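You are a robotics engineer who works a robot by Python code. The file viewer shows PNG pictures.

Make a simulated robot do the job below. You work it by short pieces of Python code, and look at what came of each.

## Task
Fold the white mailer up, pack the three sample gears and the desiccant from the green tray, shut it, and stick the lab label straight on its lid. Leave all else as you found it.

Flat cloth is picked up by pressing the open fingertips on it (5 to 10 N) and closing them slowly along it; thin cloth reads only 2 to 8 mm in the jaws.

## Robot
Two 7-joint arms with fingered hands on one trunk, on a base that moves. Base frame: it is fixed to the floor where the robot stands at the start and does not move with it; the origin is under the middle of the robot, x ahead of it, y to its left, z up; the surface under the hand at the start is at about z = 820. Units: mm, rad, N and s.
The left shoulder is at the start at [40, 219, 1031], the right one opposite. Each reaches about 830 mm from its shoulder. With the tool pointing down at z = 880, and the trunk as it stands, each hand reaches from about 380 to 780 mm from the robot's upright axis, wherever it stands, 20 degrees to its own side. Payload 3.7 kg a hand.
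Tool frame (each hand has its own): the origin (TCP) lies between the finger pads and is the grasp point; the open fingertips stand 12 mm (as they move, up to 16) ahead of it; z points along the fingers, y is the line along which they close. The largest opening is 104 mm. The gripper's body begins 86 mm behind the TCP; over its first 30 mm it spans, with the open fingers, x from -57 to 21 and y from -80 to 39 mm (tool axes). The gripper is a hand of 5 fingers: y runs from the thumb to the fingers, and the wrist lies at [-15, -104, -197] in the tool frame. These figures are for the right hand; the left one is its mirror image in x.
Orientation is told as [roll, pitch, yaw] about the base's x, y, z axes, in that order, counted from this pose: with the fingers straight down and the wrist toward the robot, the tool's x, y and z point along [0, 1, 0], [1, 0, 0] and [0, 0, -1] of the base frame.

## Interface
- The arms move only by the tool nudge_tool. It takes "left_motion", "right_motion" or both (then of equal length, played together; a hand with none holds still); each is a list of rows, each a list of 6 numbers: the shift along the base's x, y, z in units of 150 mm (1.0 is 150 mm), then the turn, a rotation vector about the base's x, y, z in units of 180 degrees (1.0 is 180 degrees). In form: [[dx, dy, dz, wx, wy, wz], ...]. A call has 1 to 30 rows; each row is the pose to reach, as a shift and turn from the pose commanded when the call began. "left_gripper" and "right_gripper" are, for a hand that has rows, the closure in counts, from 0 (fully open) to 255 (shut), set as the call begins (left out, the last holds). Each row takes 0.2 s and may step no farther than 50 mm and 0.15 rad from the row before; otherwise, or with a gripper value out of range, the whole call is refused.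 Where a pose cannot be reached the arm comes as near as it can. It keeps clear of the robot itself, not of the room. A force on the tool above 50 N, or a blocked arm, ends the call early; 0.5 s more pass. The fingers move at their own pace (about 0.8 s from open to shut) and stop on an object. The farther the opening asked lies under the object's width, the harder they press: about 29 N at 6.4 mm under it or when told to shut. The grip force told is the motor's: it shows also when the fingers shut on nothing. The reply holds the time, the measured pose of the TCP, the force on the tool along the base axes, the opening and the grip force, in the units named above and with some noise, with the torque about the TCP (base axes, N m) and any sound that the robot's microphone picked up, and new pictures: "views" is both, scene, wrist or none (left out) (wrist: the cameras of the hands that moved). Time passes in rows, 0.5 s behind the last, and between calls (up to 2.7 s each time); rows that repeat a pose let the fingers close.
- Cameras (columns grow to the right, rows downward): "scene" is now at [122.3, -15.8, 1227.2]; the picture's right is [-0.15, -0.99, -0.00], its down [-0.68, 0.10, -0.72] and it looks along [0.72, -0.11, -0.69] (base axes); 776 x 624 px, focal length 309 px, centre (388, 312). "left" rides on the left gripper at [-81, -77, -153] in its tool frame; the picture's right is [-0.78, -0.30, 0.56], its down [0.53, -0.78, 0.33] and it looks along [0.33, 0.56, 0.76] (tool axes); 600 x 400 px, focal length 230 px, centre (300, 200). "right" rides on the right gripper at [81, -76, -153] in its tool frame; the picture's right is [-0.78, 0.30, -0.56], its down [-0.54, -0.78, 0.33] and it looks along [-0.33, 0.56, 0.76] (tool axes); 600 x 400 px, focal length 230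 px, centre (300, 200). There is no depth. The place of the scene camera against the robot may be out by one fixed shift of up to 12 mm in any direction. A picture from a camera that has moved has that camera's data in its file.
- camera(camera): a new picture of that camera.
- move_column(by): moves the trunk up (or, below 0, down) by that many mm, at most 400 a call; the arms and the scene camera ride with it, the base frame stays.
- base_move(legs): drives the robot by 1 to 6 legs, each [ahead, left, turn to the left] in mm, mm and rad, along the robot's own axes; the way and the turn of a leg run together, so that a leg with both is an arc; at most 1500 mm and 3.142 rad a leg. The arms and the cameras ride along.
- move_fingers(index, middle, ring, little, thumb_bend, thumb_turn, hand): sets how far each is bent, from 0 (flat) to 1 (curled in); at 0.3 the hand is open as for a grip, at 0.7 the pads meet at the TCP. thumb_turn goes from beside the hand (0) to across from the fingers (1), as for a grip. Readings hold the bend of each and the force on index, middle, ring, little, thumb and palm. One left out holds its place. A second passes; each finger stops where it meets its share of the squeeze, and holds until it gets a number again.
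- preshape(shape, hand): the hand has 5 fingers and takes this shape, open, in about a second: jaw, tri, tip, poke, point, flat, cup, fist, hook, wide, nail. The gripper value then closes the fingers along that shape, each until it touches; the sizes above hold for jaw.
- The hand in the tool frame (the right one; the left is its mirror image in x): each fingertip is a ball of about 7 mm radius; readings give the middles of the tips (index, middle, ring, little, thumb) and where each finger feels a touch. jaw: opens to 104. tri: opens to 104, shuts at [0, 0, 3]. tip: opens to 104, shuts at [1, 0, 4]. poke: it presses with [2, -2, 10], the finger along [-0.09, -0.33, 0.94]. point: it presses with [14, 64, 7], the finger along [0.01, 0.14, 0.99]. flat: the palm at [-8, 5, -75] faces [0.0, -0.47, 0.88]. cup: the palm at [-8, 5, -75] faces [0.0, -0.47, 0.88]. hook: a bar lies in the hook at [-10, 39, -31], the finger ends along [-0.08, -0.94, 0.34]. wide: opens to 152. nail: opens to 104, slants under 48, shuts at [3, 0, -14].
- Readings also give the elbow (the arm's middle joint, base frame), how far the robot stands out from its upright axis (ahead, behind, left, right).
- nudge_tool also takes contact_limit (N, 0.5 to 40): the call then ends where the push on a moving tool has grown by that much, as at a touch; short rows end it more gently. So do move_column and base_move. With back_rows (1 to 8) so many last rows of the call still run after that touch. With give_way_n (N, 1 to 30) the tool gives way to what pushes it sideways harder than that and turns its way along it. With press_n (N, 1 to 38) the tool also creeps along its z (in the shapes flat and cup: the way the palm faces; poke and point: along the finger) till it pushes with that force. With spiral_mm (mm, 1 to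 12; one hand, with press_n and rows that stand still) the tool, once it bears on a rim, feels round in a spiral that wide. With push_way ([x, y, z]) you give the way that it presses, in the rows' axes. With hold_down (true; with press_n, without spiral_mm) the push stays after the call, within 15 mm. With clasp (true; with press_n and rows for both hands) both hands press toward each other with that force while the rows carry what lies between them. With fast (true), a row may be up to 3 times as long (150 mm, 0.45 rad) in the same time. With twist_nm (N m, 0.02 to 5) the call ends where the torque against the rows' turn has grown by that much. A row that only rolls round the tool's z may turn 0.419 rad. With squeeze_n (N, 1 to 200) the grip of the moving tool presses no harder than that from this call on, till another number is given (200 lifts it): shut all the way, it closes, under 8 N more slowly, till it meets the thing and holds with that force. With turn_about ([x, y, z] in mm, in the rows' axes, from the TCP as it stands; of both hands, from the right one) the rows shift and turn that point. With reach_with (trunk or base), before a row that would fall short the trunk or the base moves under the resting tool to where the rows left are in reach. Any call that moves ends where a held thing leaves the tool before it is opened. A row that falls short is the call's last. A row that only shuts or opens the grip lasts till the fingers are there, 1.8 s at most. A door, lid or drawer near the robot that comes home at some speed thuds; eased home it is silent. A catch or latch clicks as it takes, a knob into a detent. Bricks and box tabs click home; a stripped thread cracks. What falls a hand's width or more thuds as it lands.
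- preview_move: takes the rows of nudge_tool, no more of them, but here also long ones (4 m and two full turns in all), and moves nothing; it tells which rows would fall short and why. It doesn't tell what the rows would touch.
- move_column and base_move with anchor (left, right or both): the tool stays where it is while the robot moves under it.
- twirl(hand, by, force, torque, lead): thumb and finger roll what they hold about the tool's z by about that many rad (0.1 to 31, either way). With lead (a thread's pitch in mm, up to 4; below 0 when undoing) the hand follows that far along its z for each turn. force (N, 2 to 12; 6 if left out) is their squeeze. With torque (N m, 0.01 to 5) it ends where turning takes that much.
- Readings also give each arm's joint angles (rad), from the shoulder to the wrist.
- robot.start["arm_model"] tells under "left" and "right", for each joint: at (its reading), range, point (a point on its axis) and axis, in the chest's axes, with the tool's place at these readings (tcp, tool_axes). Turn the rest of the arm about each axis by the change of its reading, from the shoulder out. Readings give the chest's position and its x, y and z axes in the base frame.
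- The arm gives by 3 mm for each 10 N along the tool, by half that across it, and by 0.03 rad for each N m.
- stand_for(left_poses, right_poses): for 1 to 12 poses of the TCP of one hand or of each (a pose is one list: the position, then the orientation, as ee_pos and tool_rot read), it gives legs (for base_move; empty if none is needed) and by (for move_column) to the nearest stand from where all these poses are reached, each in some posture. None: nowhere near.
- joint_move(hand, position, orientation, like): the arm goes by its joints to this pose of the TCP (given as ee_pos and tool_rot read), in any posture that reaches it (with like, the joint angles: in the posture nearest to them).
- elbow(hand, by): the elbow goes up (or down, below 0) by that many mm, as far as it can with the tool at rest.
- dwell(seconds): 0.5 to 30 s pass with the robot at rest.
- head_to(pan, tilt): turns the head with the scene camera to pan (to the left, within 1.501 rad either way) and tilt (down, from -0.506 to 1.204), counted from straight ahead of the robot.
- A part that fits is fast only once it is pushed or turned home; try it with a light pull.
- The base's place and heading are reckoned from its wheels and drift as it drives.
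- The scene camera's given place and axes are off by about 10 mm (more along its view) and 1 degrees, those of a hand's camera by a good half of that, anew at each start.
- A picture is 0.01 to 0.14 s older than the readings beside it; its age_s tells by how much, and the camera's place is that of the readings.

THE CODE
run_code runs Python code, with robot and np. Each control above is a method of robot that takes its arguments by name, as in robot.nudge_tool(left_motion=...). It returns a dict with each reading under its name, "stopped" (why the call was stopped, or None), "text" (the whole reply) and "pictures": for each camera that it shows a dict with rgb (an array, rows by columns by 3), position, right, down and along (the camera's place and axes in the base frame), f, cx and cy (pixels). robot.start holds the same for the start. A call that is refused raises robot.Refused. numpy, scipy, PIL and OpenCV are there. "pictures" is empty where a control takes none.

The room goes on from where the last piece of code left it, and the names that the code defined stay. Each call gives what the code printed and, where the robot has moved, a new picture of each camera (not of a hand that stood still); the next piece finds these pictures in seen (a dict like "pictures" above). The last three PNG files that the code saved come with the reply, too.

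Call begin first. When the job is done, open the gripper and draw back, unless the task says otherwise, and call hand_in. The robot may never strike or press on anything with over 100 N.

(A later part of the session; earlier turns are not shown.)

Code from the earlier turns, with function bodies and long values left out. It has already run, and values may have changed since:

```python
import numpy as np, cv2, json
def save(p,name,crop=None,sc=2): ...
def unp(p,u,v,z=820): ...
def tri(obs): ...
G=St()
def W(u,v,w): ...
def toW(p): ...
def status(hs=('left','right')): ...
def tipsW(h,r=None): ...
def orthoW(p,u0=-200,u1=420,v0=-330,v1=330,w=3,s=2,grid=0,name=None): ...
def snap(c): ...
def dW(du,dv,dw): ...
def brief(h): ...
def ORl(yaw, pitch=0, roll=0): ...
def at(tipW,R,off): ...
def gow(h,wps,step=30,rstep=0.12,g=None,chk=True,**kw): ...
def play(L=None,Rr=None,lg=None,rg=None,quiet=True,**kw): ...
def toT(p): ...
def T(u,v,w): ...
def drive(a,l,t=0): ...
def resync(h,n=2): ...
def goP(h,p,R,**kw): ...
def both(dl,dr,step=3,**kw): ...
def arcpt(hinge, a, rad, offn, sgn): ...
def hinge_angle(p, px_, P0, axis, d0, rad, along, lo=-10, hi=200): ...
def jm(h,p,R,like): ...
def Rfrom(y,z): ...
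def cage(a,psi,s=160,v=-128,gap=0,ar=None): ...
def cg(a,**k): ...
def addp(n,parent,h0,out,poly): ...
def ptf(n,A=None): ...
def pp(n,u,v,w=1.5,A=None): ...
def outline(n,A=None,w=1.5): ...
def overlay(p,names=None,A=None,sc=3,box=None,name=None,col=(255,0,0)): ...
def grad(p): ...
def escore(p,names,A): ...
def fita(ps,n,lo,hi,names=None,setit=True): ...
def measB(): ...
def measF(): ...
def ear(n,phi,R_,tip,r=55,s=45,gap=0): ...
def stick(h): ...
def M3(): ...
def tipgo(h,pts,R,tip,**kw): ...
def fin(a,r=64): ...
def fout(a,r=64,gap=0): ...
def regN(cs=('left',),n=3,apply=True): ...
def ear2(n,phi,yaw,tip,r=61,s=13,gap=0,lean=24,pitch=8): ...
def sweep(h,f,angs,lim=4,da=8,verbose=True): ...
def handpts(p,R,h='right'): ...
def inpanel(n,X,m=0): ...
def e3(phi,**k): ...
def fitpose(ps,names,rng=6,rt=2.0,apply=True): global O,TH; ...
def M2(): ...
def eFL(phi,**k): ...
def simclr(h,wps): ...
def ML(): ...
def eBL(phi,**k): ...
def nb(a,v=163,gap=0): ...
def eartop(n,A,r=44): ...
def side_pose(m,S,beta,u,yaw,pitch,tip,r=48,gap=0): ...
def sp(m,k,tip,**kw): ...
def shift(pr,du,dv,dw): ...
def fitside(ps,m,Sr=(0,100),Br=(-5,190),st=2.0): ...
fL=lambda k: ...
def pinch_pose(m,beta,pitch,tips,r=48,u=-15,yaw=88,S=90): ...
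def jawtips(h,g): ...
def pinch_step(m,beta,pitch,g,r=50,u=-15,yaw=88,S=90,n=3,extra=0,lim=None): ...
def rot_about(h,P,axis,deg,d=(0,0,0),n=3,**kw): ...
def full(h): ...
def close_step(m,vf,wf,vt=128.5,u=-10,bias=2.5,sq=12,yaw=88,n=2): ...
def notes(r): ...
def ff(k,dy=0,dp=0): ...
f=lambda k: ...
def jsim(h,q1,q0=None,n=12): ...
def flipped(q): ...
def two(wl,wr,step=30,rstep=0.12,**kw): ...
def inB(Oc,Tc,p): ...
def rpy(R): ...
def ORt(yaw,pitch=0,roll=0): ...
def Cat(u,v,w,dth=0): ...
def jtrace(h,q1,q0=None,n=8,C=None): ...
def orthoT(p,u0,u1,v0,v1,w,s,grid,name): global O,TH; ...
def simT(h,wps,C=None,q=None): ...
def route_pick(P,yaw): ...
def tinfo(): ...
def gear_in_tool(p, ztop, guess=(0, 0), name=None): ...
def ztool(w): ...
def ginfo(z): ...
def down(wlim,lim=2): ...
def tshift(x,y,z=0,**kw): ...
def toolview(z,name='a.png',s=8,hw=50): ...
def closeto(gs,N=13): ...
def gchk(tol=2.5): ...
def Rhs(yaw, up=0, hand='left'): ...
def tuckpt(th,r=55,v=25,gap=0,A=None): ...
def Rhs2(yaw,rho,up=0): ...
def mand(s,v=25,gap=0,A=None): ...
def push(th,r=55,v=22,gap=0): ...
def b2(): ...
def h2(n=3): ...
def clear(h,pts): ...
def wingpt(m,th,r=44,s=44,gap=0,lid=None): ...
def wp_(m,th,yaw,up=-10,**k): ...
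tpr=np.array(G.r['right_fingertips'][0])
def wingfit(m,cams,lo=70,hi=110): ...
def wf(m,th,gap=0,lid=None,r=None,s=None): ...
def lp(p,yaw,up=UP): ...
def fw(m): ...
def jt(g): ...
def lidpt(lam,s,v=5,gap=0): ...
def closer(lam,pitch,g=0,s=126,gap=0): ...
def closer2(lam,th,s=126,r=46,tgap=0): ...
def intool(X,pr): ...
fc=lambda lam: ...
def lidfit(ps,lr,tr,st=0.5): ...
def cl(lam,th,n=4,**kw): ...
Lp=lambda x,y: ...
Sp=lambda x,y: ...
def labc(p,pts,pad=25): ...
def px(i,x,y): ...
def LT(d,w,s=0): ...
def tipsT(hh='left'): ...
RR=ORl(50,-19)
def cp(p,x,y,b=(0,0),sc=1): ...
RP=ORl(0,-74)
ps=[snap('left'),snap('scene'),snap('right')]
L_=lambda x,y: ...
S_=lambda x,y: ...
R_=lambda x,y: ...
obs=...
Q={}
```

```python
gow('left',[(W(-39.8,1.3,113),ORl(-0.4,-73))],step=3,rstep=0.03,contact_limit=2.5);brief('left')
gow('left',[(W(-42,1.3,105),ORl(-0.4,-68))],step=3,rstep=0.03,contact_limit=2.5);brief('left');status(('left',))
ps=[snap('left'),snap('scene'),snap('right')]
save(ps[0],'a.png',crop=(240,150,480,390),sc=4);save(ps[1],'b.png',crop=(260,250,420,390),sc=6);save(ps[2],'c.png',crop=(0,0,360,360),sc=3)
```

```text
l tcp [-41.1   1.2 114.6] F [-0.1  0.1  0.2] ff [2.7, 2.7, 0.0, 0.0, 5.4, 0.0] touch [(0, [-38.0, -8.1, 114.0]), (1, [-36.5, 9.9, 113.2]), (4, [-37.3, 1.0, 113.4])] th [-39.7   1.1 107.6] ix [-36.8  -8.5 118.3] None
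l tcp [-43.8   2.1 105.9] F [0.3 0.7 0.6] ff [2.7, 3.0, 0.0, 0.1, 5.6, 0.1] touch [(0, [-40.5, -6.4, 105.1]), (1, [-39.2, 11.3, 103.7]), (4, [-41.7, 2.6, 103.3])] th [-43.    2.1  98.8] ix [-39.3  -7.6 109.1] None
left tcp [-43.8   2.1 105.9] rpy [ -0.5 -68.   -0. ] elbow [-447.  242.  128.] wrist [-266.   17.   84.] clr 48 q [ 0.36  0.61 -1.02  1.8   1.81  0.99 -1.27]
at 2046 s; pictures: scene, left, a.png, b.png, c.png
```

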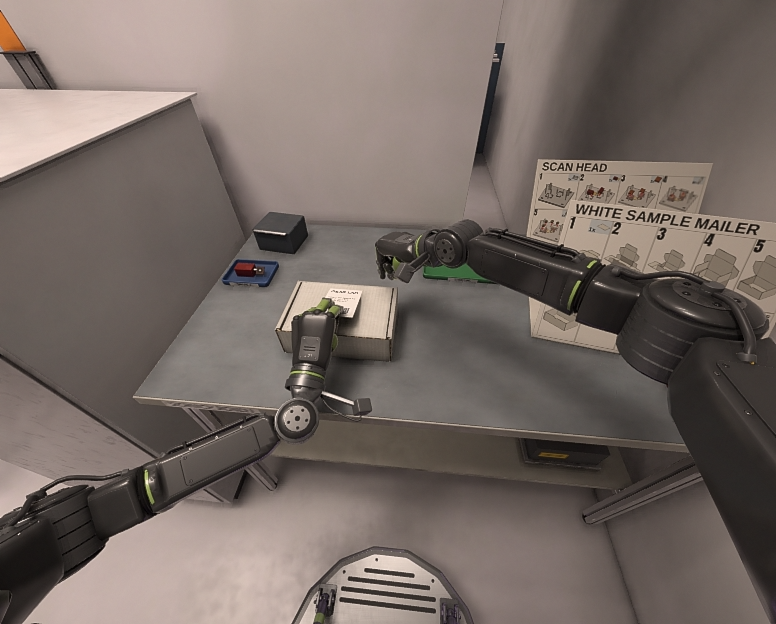

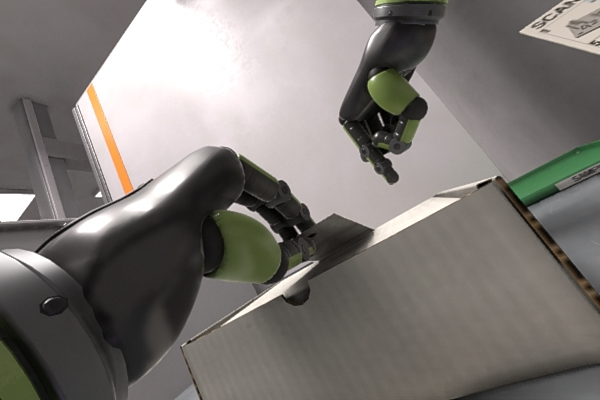

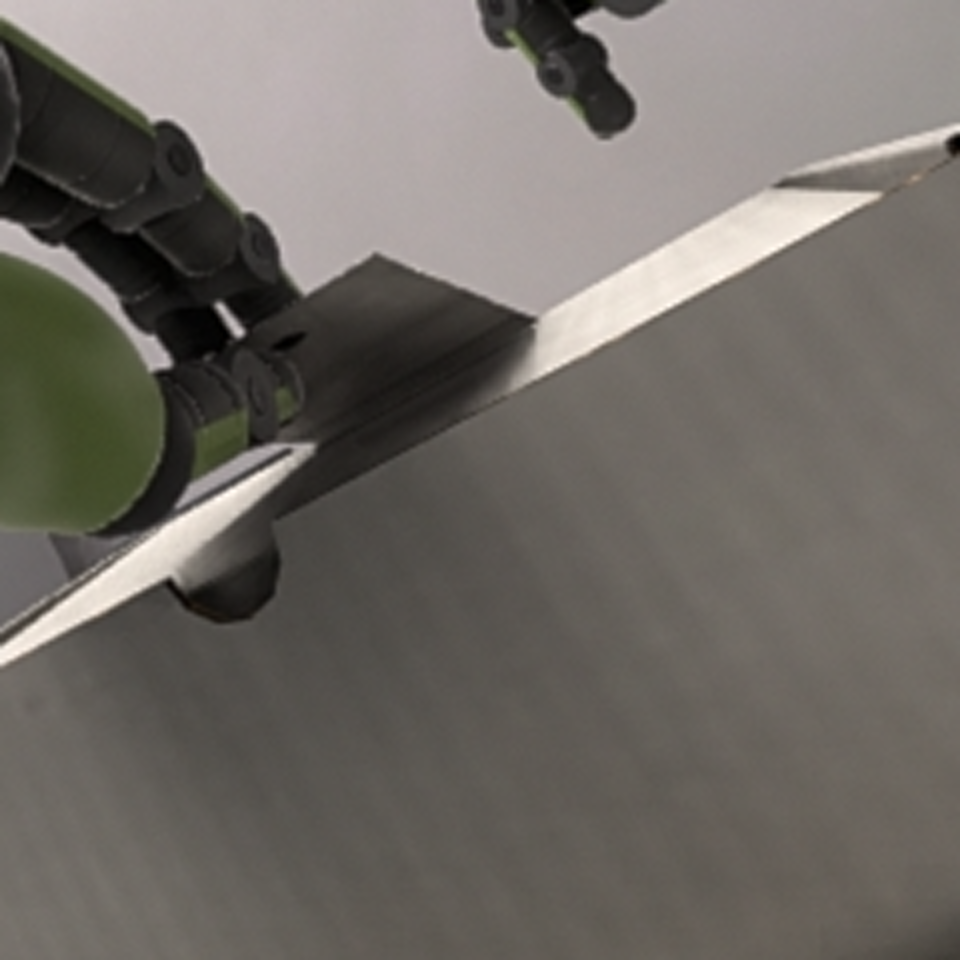

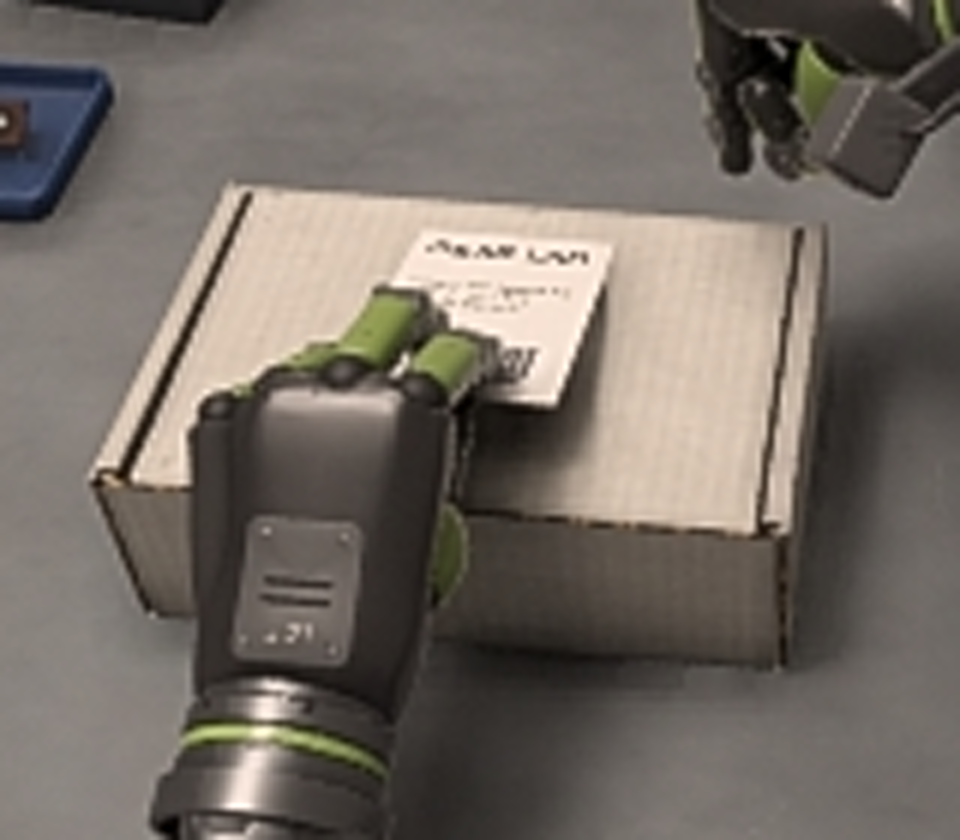

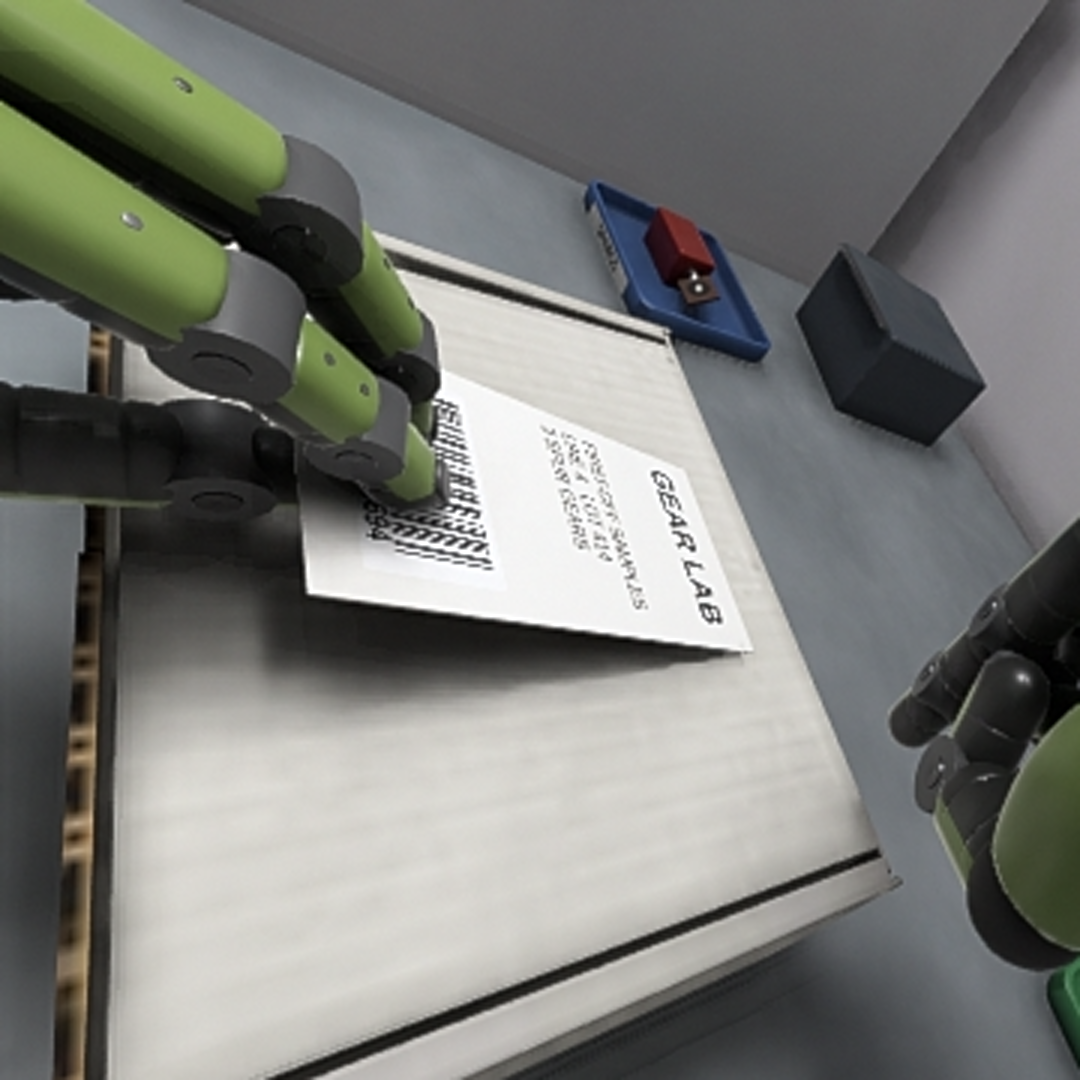

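```python
gow('left',[(W(-42.5,1.3,100),ORl(-0.4,-65))],step=2,rstep=0.03,contact_limit=2);brief('left')
tr_=np.array(G.r['right_fingertips'][0]);resync('right',2)
gow('right',[(at((42,-20,118),RR,tr_),RR),(at((42,0,100),RR,tr_),RR)],step=10,contact_limit=3);brief('right')
for w in np.arange(96,85,-1.5):
    gow('right',[(at((42,0,w),RR,tr_),RR)]);brief('right')
    if G.r['right_finger forces'][0]>1.2:break
ps=[snap('left'),snap('scene'),snap('right')]
save(ps[0],'a.png',crop=(240,130,480,370),sc=4);save(ps[1],'b.png',crop=(260,250,420,390),sc=6);save(ps[2],'c.png',crop=(0,50,400,400),sc=3)
```

```text
l tcp [-43.9  -0.6 101.7] F [-0.1 -0.3  0.7] ff [2.8, 3.2, 0.0, 0.0, 5.8, 0.0] touch [(0, [-39.1, -9.8, 99.1]), (1, [-38.7, 8.3, 99.5]), (4, [-42.9, 0.1, 100.2])] th [-43.5  -0.6  94.6] ix [-39.2 -10.3 104.7] None
r tcp [ 40.2  -3.2 101.2] F [-0.7 -0.2  0.7] ff [0.1, 0.1, 0.0, 0.1, 0.0, 0.1] touch [] th [ 25.3 -12.5 139.1] ix [39.9 -0.4 99.1] None
r tcp [40.9 -3.5 96.5] F [-0.5 -1.4 -0.2] ff [0.0, 0.1, 0.1, 0.0, 0.1, 0.1] touch [] th [ 26.  -12.8 134.4] ix [40.6 -0.8 94.4] None
r tcp [42.2 -3.8 93.9] F [-0.8  0.5  0.5] ff [0.0, 0.0, 0.0, 0.1, 0.1, 0.0] touch [] th [ 27.1 -12.9 131.8] ix [41.9 -1.  91.8] None
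r tcp [40.7 -3.8 94.3] F [-1.  -0.5 -1. ] ff [0.1, 0.0, 0.1, 0.1, 0.0, 0.1] touch [] th [ 25.7 -13.  132.2] ix [40.4 -1.1 92.2] None
r tcp [40.2 -2.3 92.5] F [-0.7  0.4  0.2] ff [0.4, 0.0, 0.0, 0.0, 0.0, 0.1] touch [(0, [38.3, 0.3, 83.1])] th [ 25.2 -11.4 130.4] ix [39.9  0.5 90.4] None
r tcp [39.7 -2.3 92. ] F [ 0.6 -0.   0.9] ff [1.4, 0.1, 0.0, 0.0, 0.0, 0.1] touch [(0, [37.4, -0.7, 83.4])] th [ 24.7 -11.6 129.9] ix [39.2 -0.2 88.7] None
at 2056 s; pictures: scene, right, left, a.png, b.png, c.png
```

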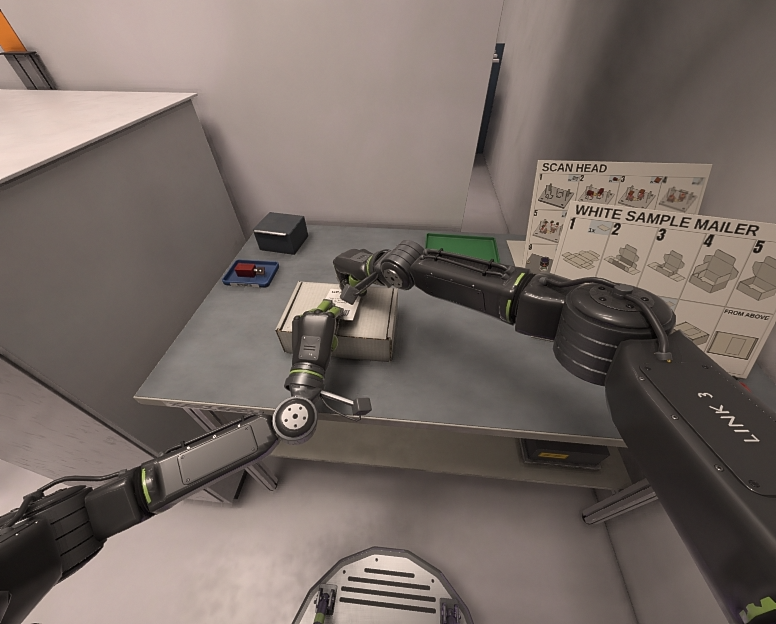

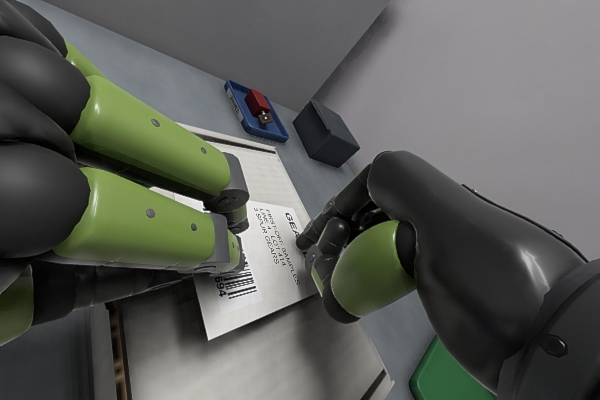

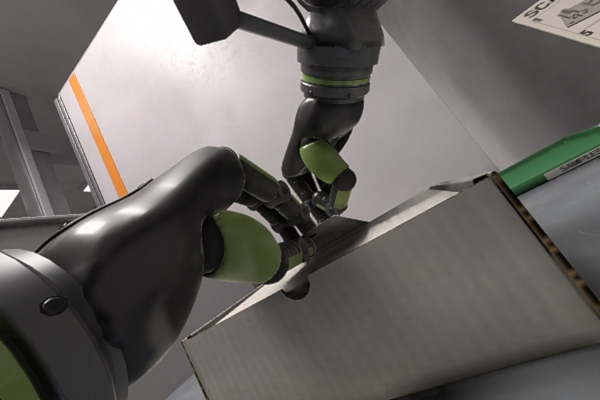

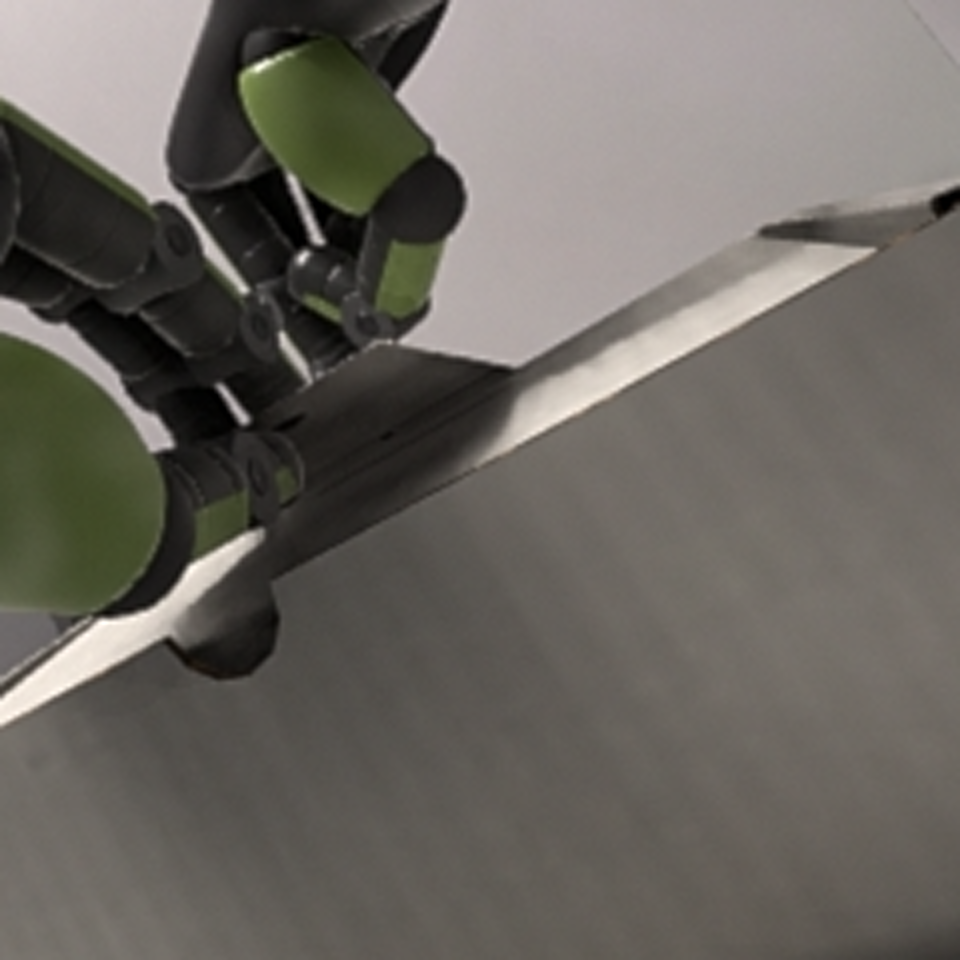

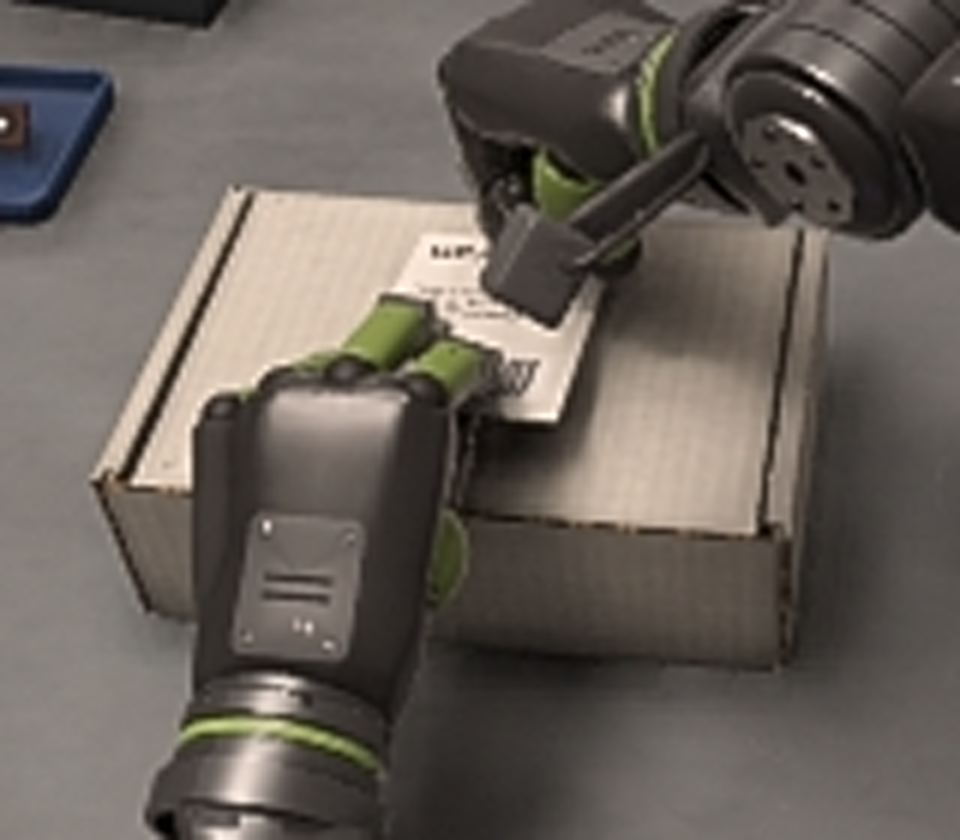

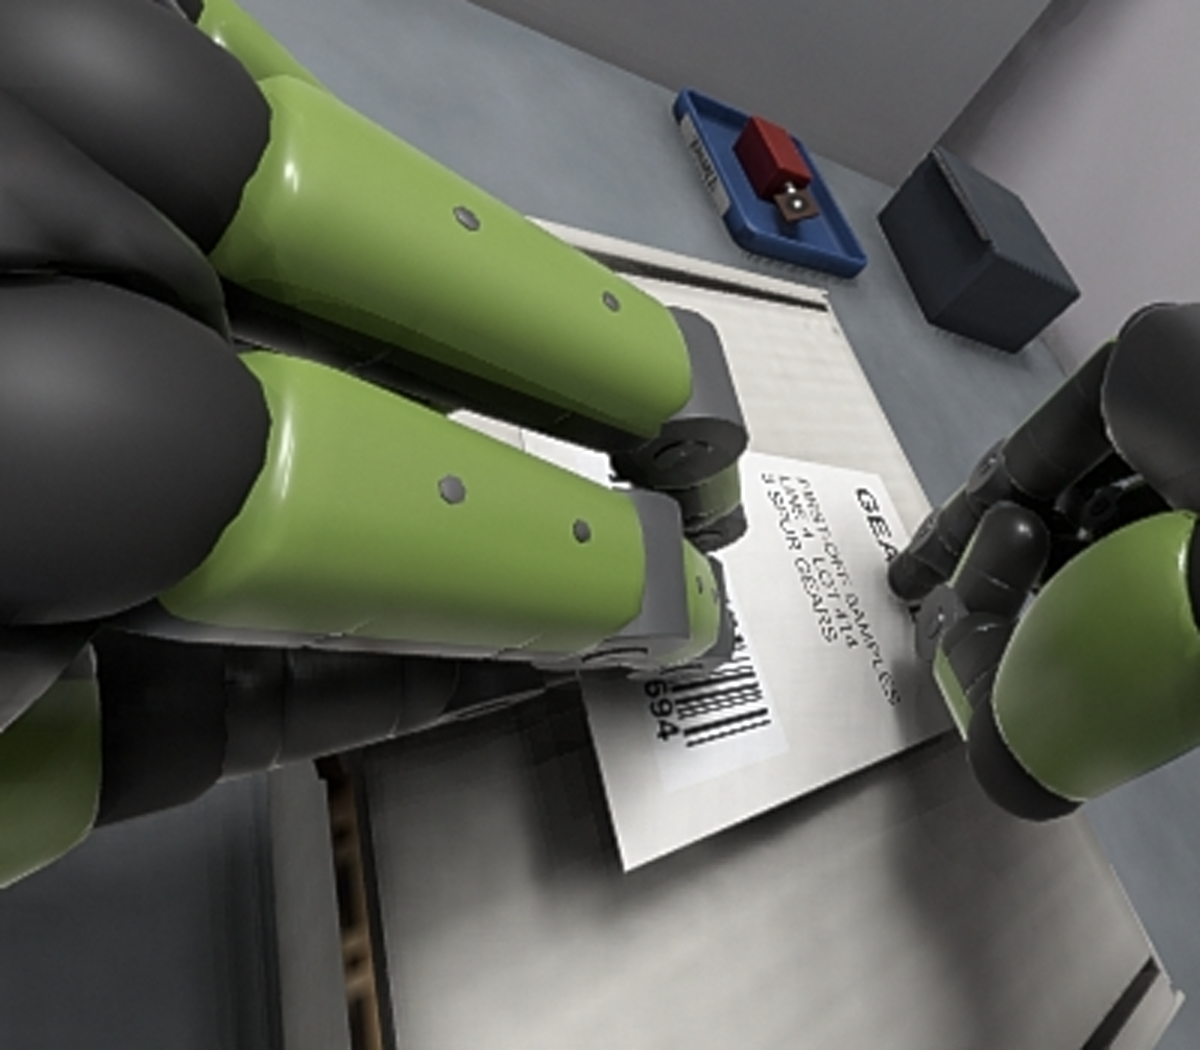

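```python
p0,R0_=G.cmd['right'];gow('right',[(p0+np.array([0,0,-1.5]),R0_)]);brief('right')
print(G.r['left_bend'])
r=robot.move_fingers(hand='left',index=0.6,middle=0.6);G.r=r;notes(r);b2();print(r['left_bend'],tipsW('left').round(1)[[0,1,4]])
ps=[snap('left'),snap('scene'),snap('right')]
save(ps[0],'a.png',crop=(240,130,480,370),sc=4);save(ps[2],'c.png',crop=(0,50,400,400),sc=3)
```

```text
r tcp [40.4 -2.2 93.3] F [-0.2 -0.2  4.3] ff [4.5, 0.0, 0.0, 0.1, 0.1, 0.0] touch [(0, [41.4, 4.5, 84.0])] th [ 24.8 -11.6 130.9] ix [39.5  0.5 91.1] None
[0.7, 0.71, 1.0, 1.0, 0.7, 1.0]
    l tip [-36.2  -8.9 111.2] F [-0.5  0.2 -0.8] ff [0.1, 0.0, 0.1, 0.0, 0.7, 0.0] [(4, [-43.1, -0.5, 99.5])] None
    r tip [39.8 -1.  89.8] F [0.3 0.  4.3] ff [3.8, 0.1, 0.0, 0.1, 0.1, 0.1] [(0, [39.0, 1.1, 85.1])] None
[0.67, 0.66, 1.0, 1.0, 0.7, 1.0] [[-36.2  -8.9 111.2]
 [-35.8   7.6 110.7]
 [-43.6  -0.4  91.9]]
at 2057 s; pictures: scene, left, a.png, c.png
```

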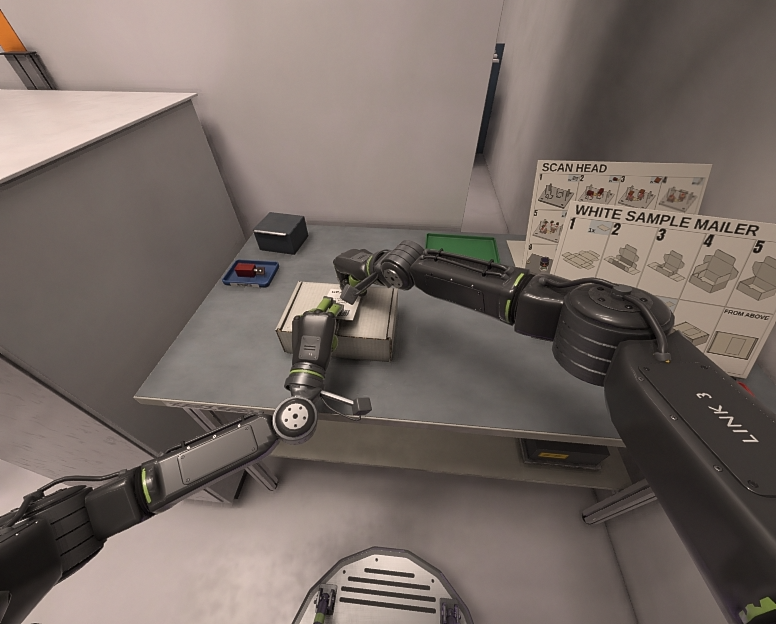

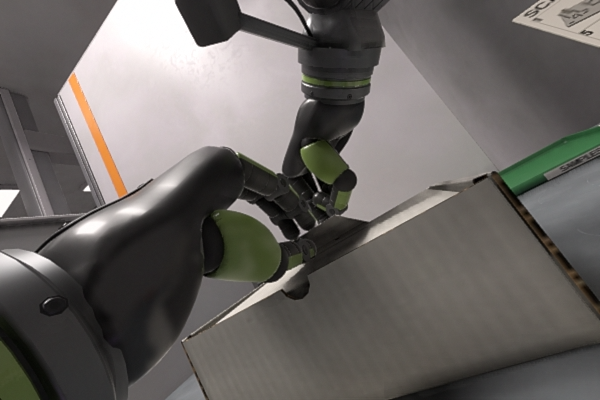

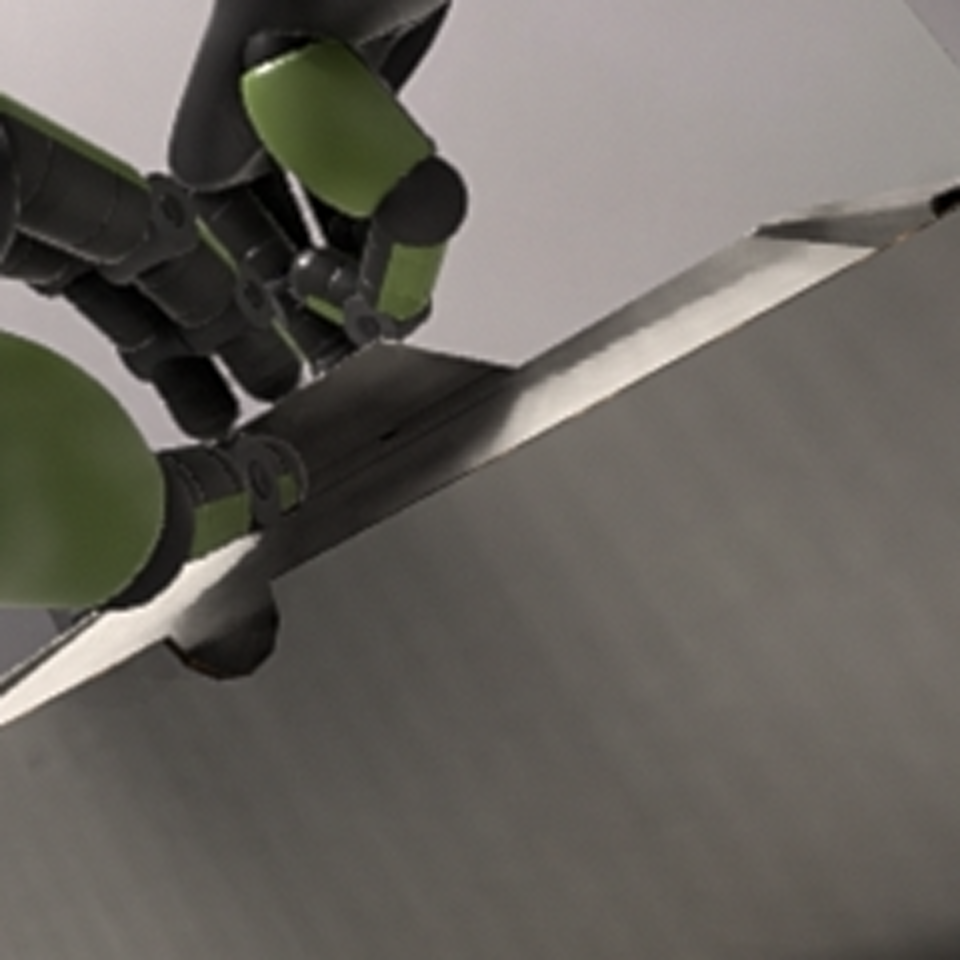

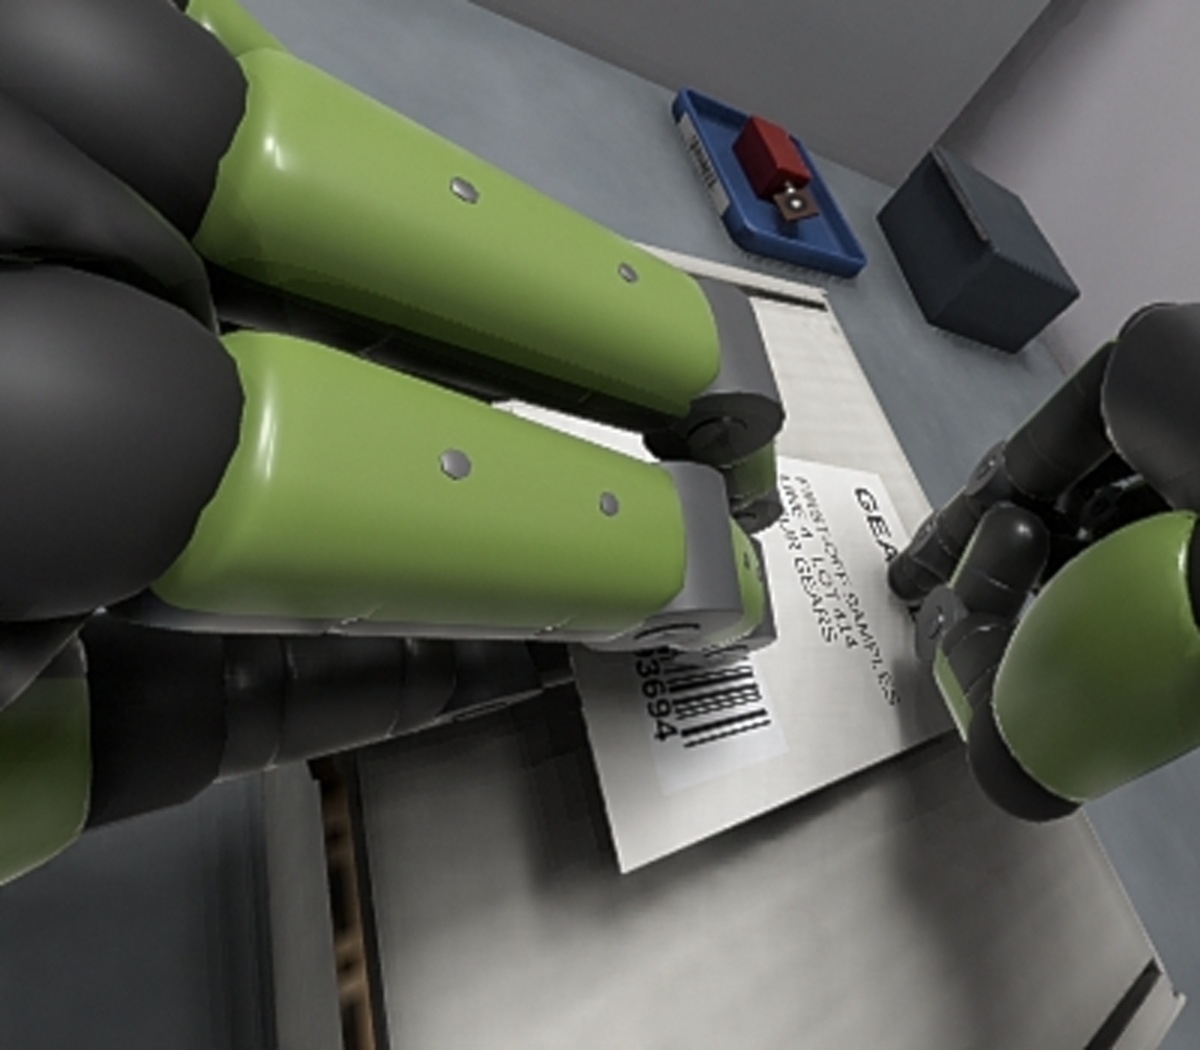

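```python
p0,R0_=G.cmd['left']
for du in (-8,-15,-20,-27):
    gow('left',[(p0+dW(du,0,0),R0_)],step=1.5,chk=False);b2()
ps=[snap('left'),snap('scene'),snap('right')]
save(ps[0],'a.png',crop=(240,130,480,370),sc=4);save(ps[1],'b.png',crop=(260,250,420,390),sc=6);save(ps[2],'c.png',crop=(0,50,400,400),sc=3)
```

```text
l tip [-40.3  -7.6 115.8] F [ 0.1 -0.5 -0.8] ff [0.0, 0.1, 0.0, 0.0, 0.6, 0.0] [(4, [-48.6, 2.4, 99.2])] None
    r tip [40.9  1.3 90.3] F [ 1.4 -0.9  3.7] ff [4.2, 0.0, 0.0, 0.0, 0.1, 0.0] [(0, [42.1, 5.7, 83.5])] None
    l tip [-47.9  -9.3 114.7] F [-0.4  0.9  0.1] ff [0.1, 0.0, 0.0, 0.0, 0.4, 0.1] [(4, [-55.9, 1.1, 99.0])] None
    r tip [41.2  0.8 89.1] F [1.  0.3 4.5] ff [3.3, 0.1, 0.0, 0.0, 0.0, 0.0] [(0, [41.7, 4.6, 83.0])] None
    l tip [-52.4  -9.6 115.6] F [-0.3  0.6 -0.2] ff [0.1, 0.0, 0.1, 0.0, 0.7, 0.1] [(4, [-57.7, 0.4, 96.7])] None
    r tip [37.3 -1.9 90.1] F [1.6 1.5 4.3] ff [4.5, 0.0, 0.1, 0.0, 0.1, 0.0] [(0, [38.7, 3.5, 83.3])] None
    l tip [-59.4  -7.4 117.7] F [0.4 0.6 0.4] ff [0.0, 0.0, 0.1, 0.0, 0.1, 0.0] [] None
    r tip [40.   0.6 87.3] F [0.1 1.  0.2] ff [0.0, 0.1, 0.0, 0.0, 0.0, 0.0] [] None
at 2063 s; pictures: scene, left, a.png, b.png, c.png
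```

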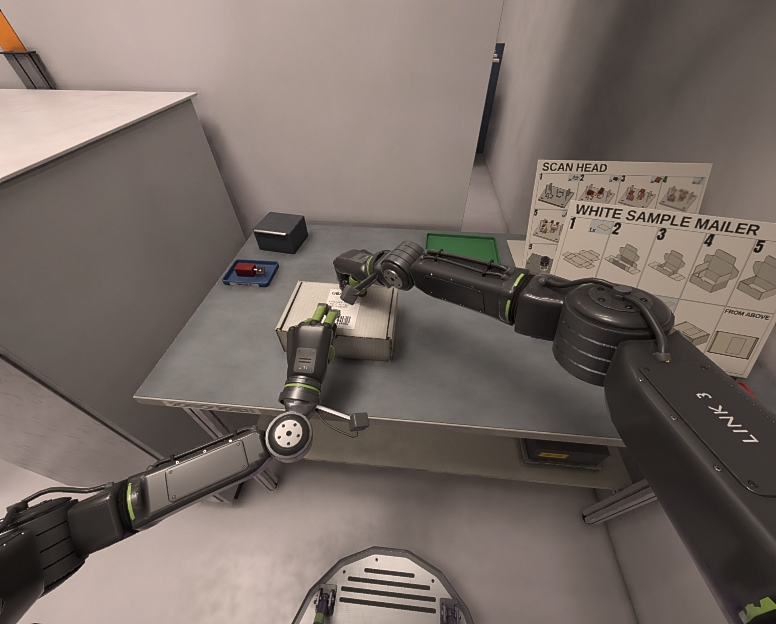

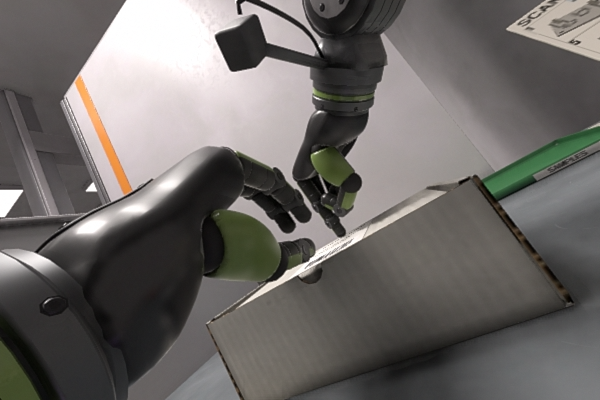

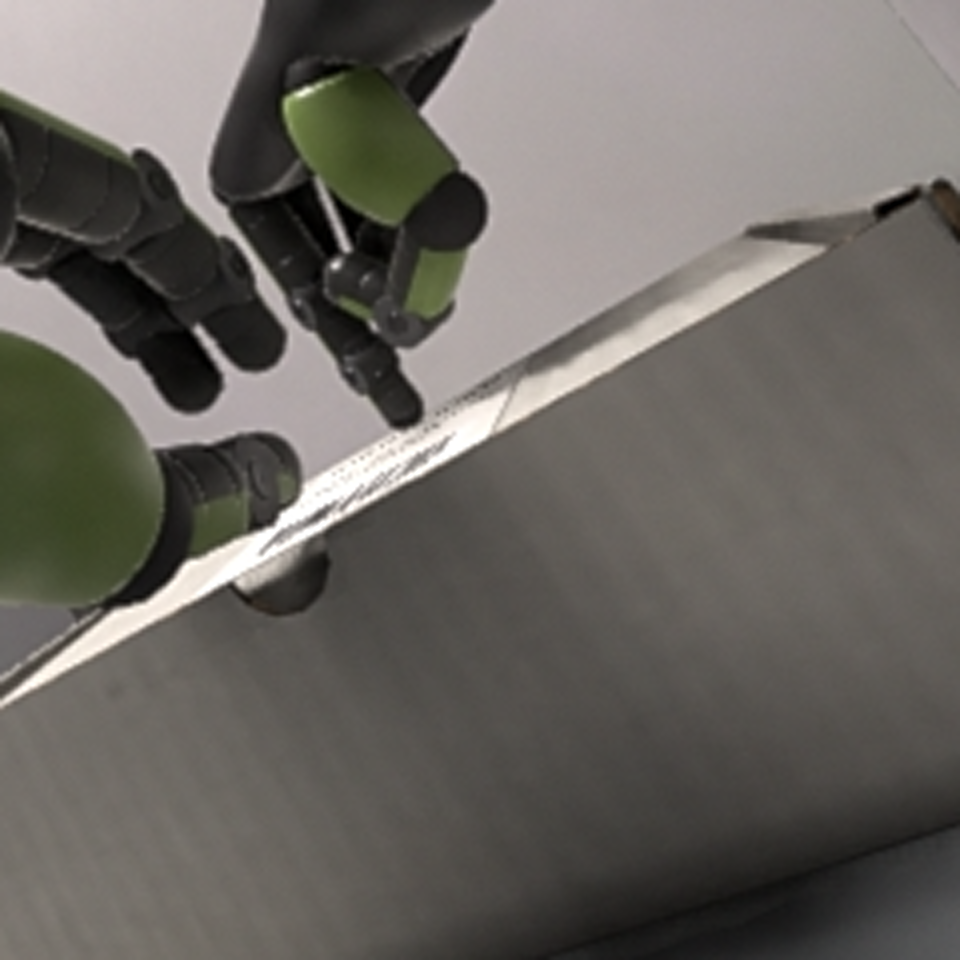

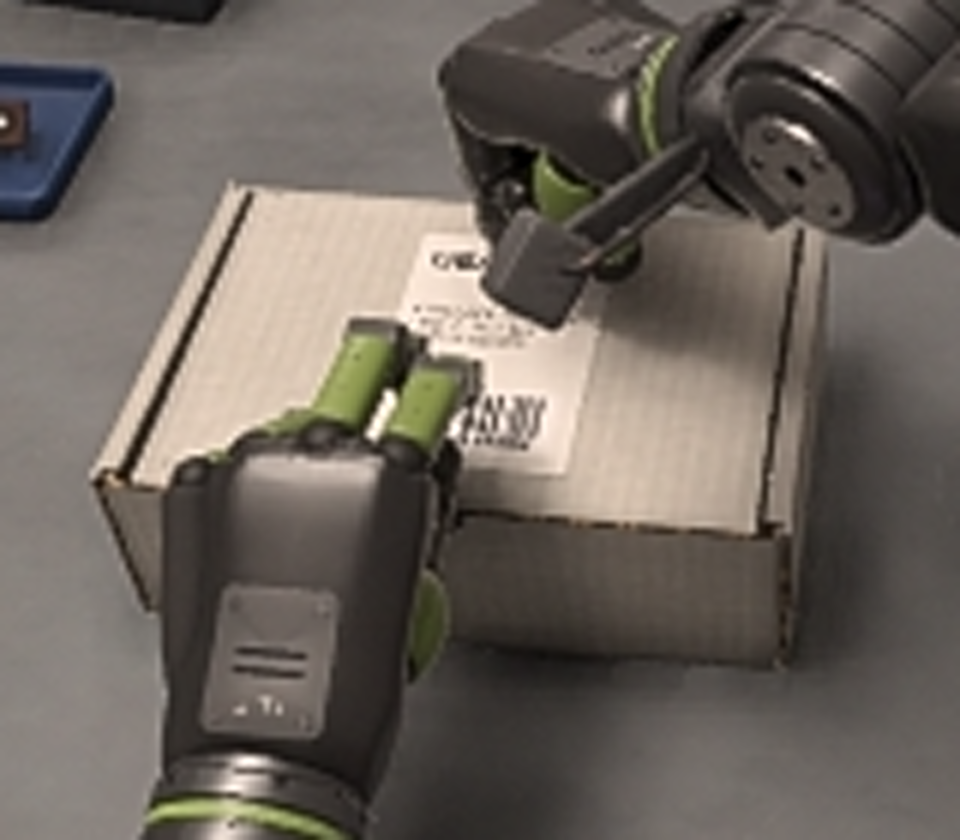

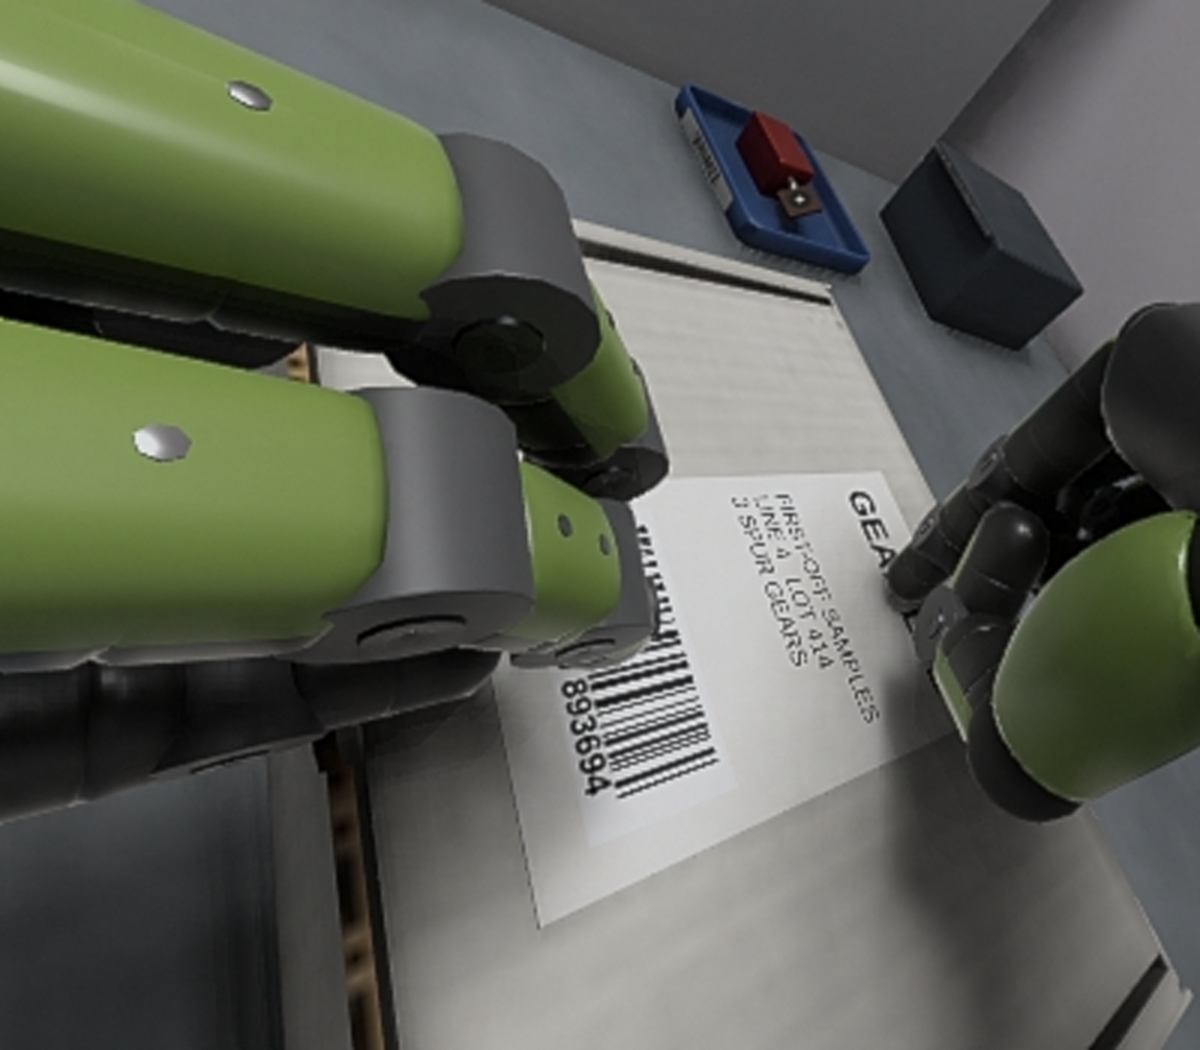

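```python
p0,R0_=G.cmd['left']
gow('left',[(p0+dW(-45,15,2),R0_),(p0+dW(-60,90,50),R0_),(W(-110,170,190),ORl(-25,-55))],step=15,rstep=0.06);status(('left',))
gow('right',[(at((42,0,110),RR,tr_),RR),(at((70,-70,150),RR,tr_),RR)],step=15)
ps=[snap('left'),snap('scene'),snap('right')]
orthoW(ps[2],-100,100,-130,130,80.5,4,20,'a.png');orthoW(ps[1],-100,100,-130,130,80.5,4,20,'b.png')
```

```text
left tcp [-111.5  168.5  191.4] rpy [ -0.2 -55.2 -24.6] elbow [-534.  392.  362.] wrist [-309.  276.  219.] clr 113 q [ 0.25  1.56 -0.81  2.05  1.52  0.54 -0.22]
at 2070 s; pictures: scene, right, left, a.png, b.png
```

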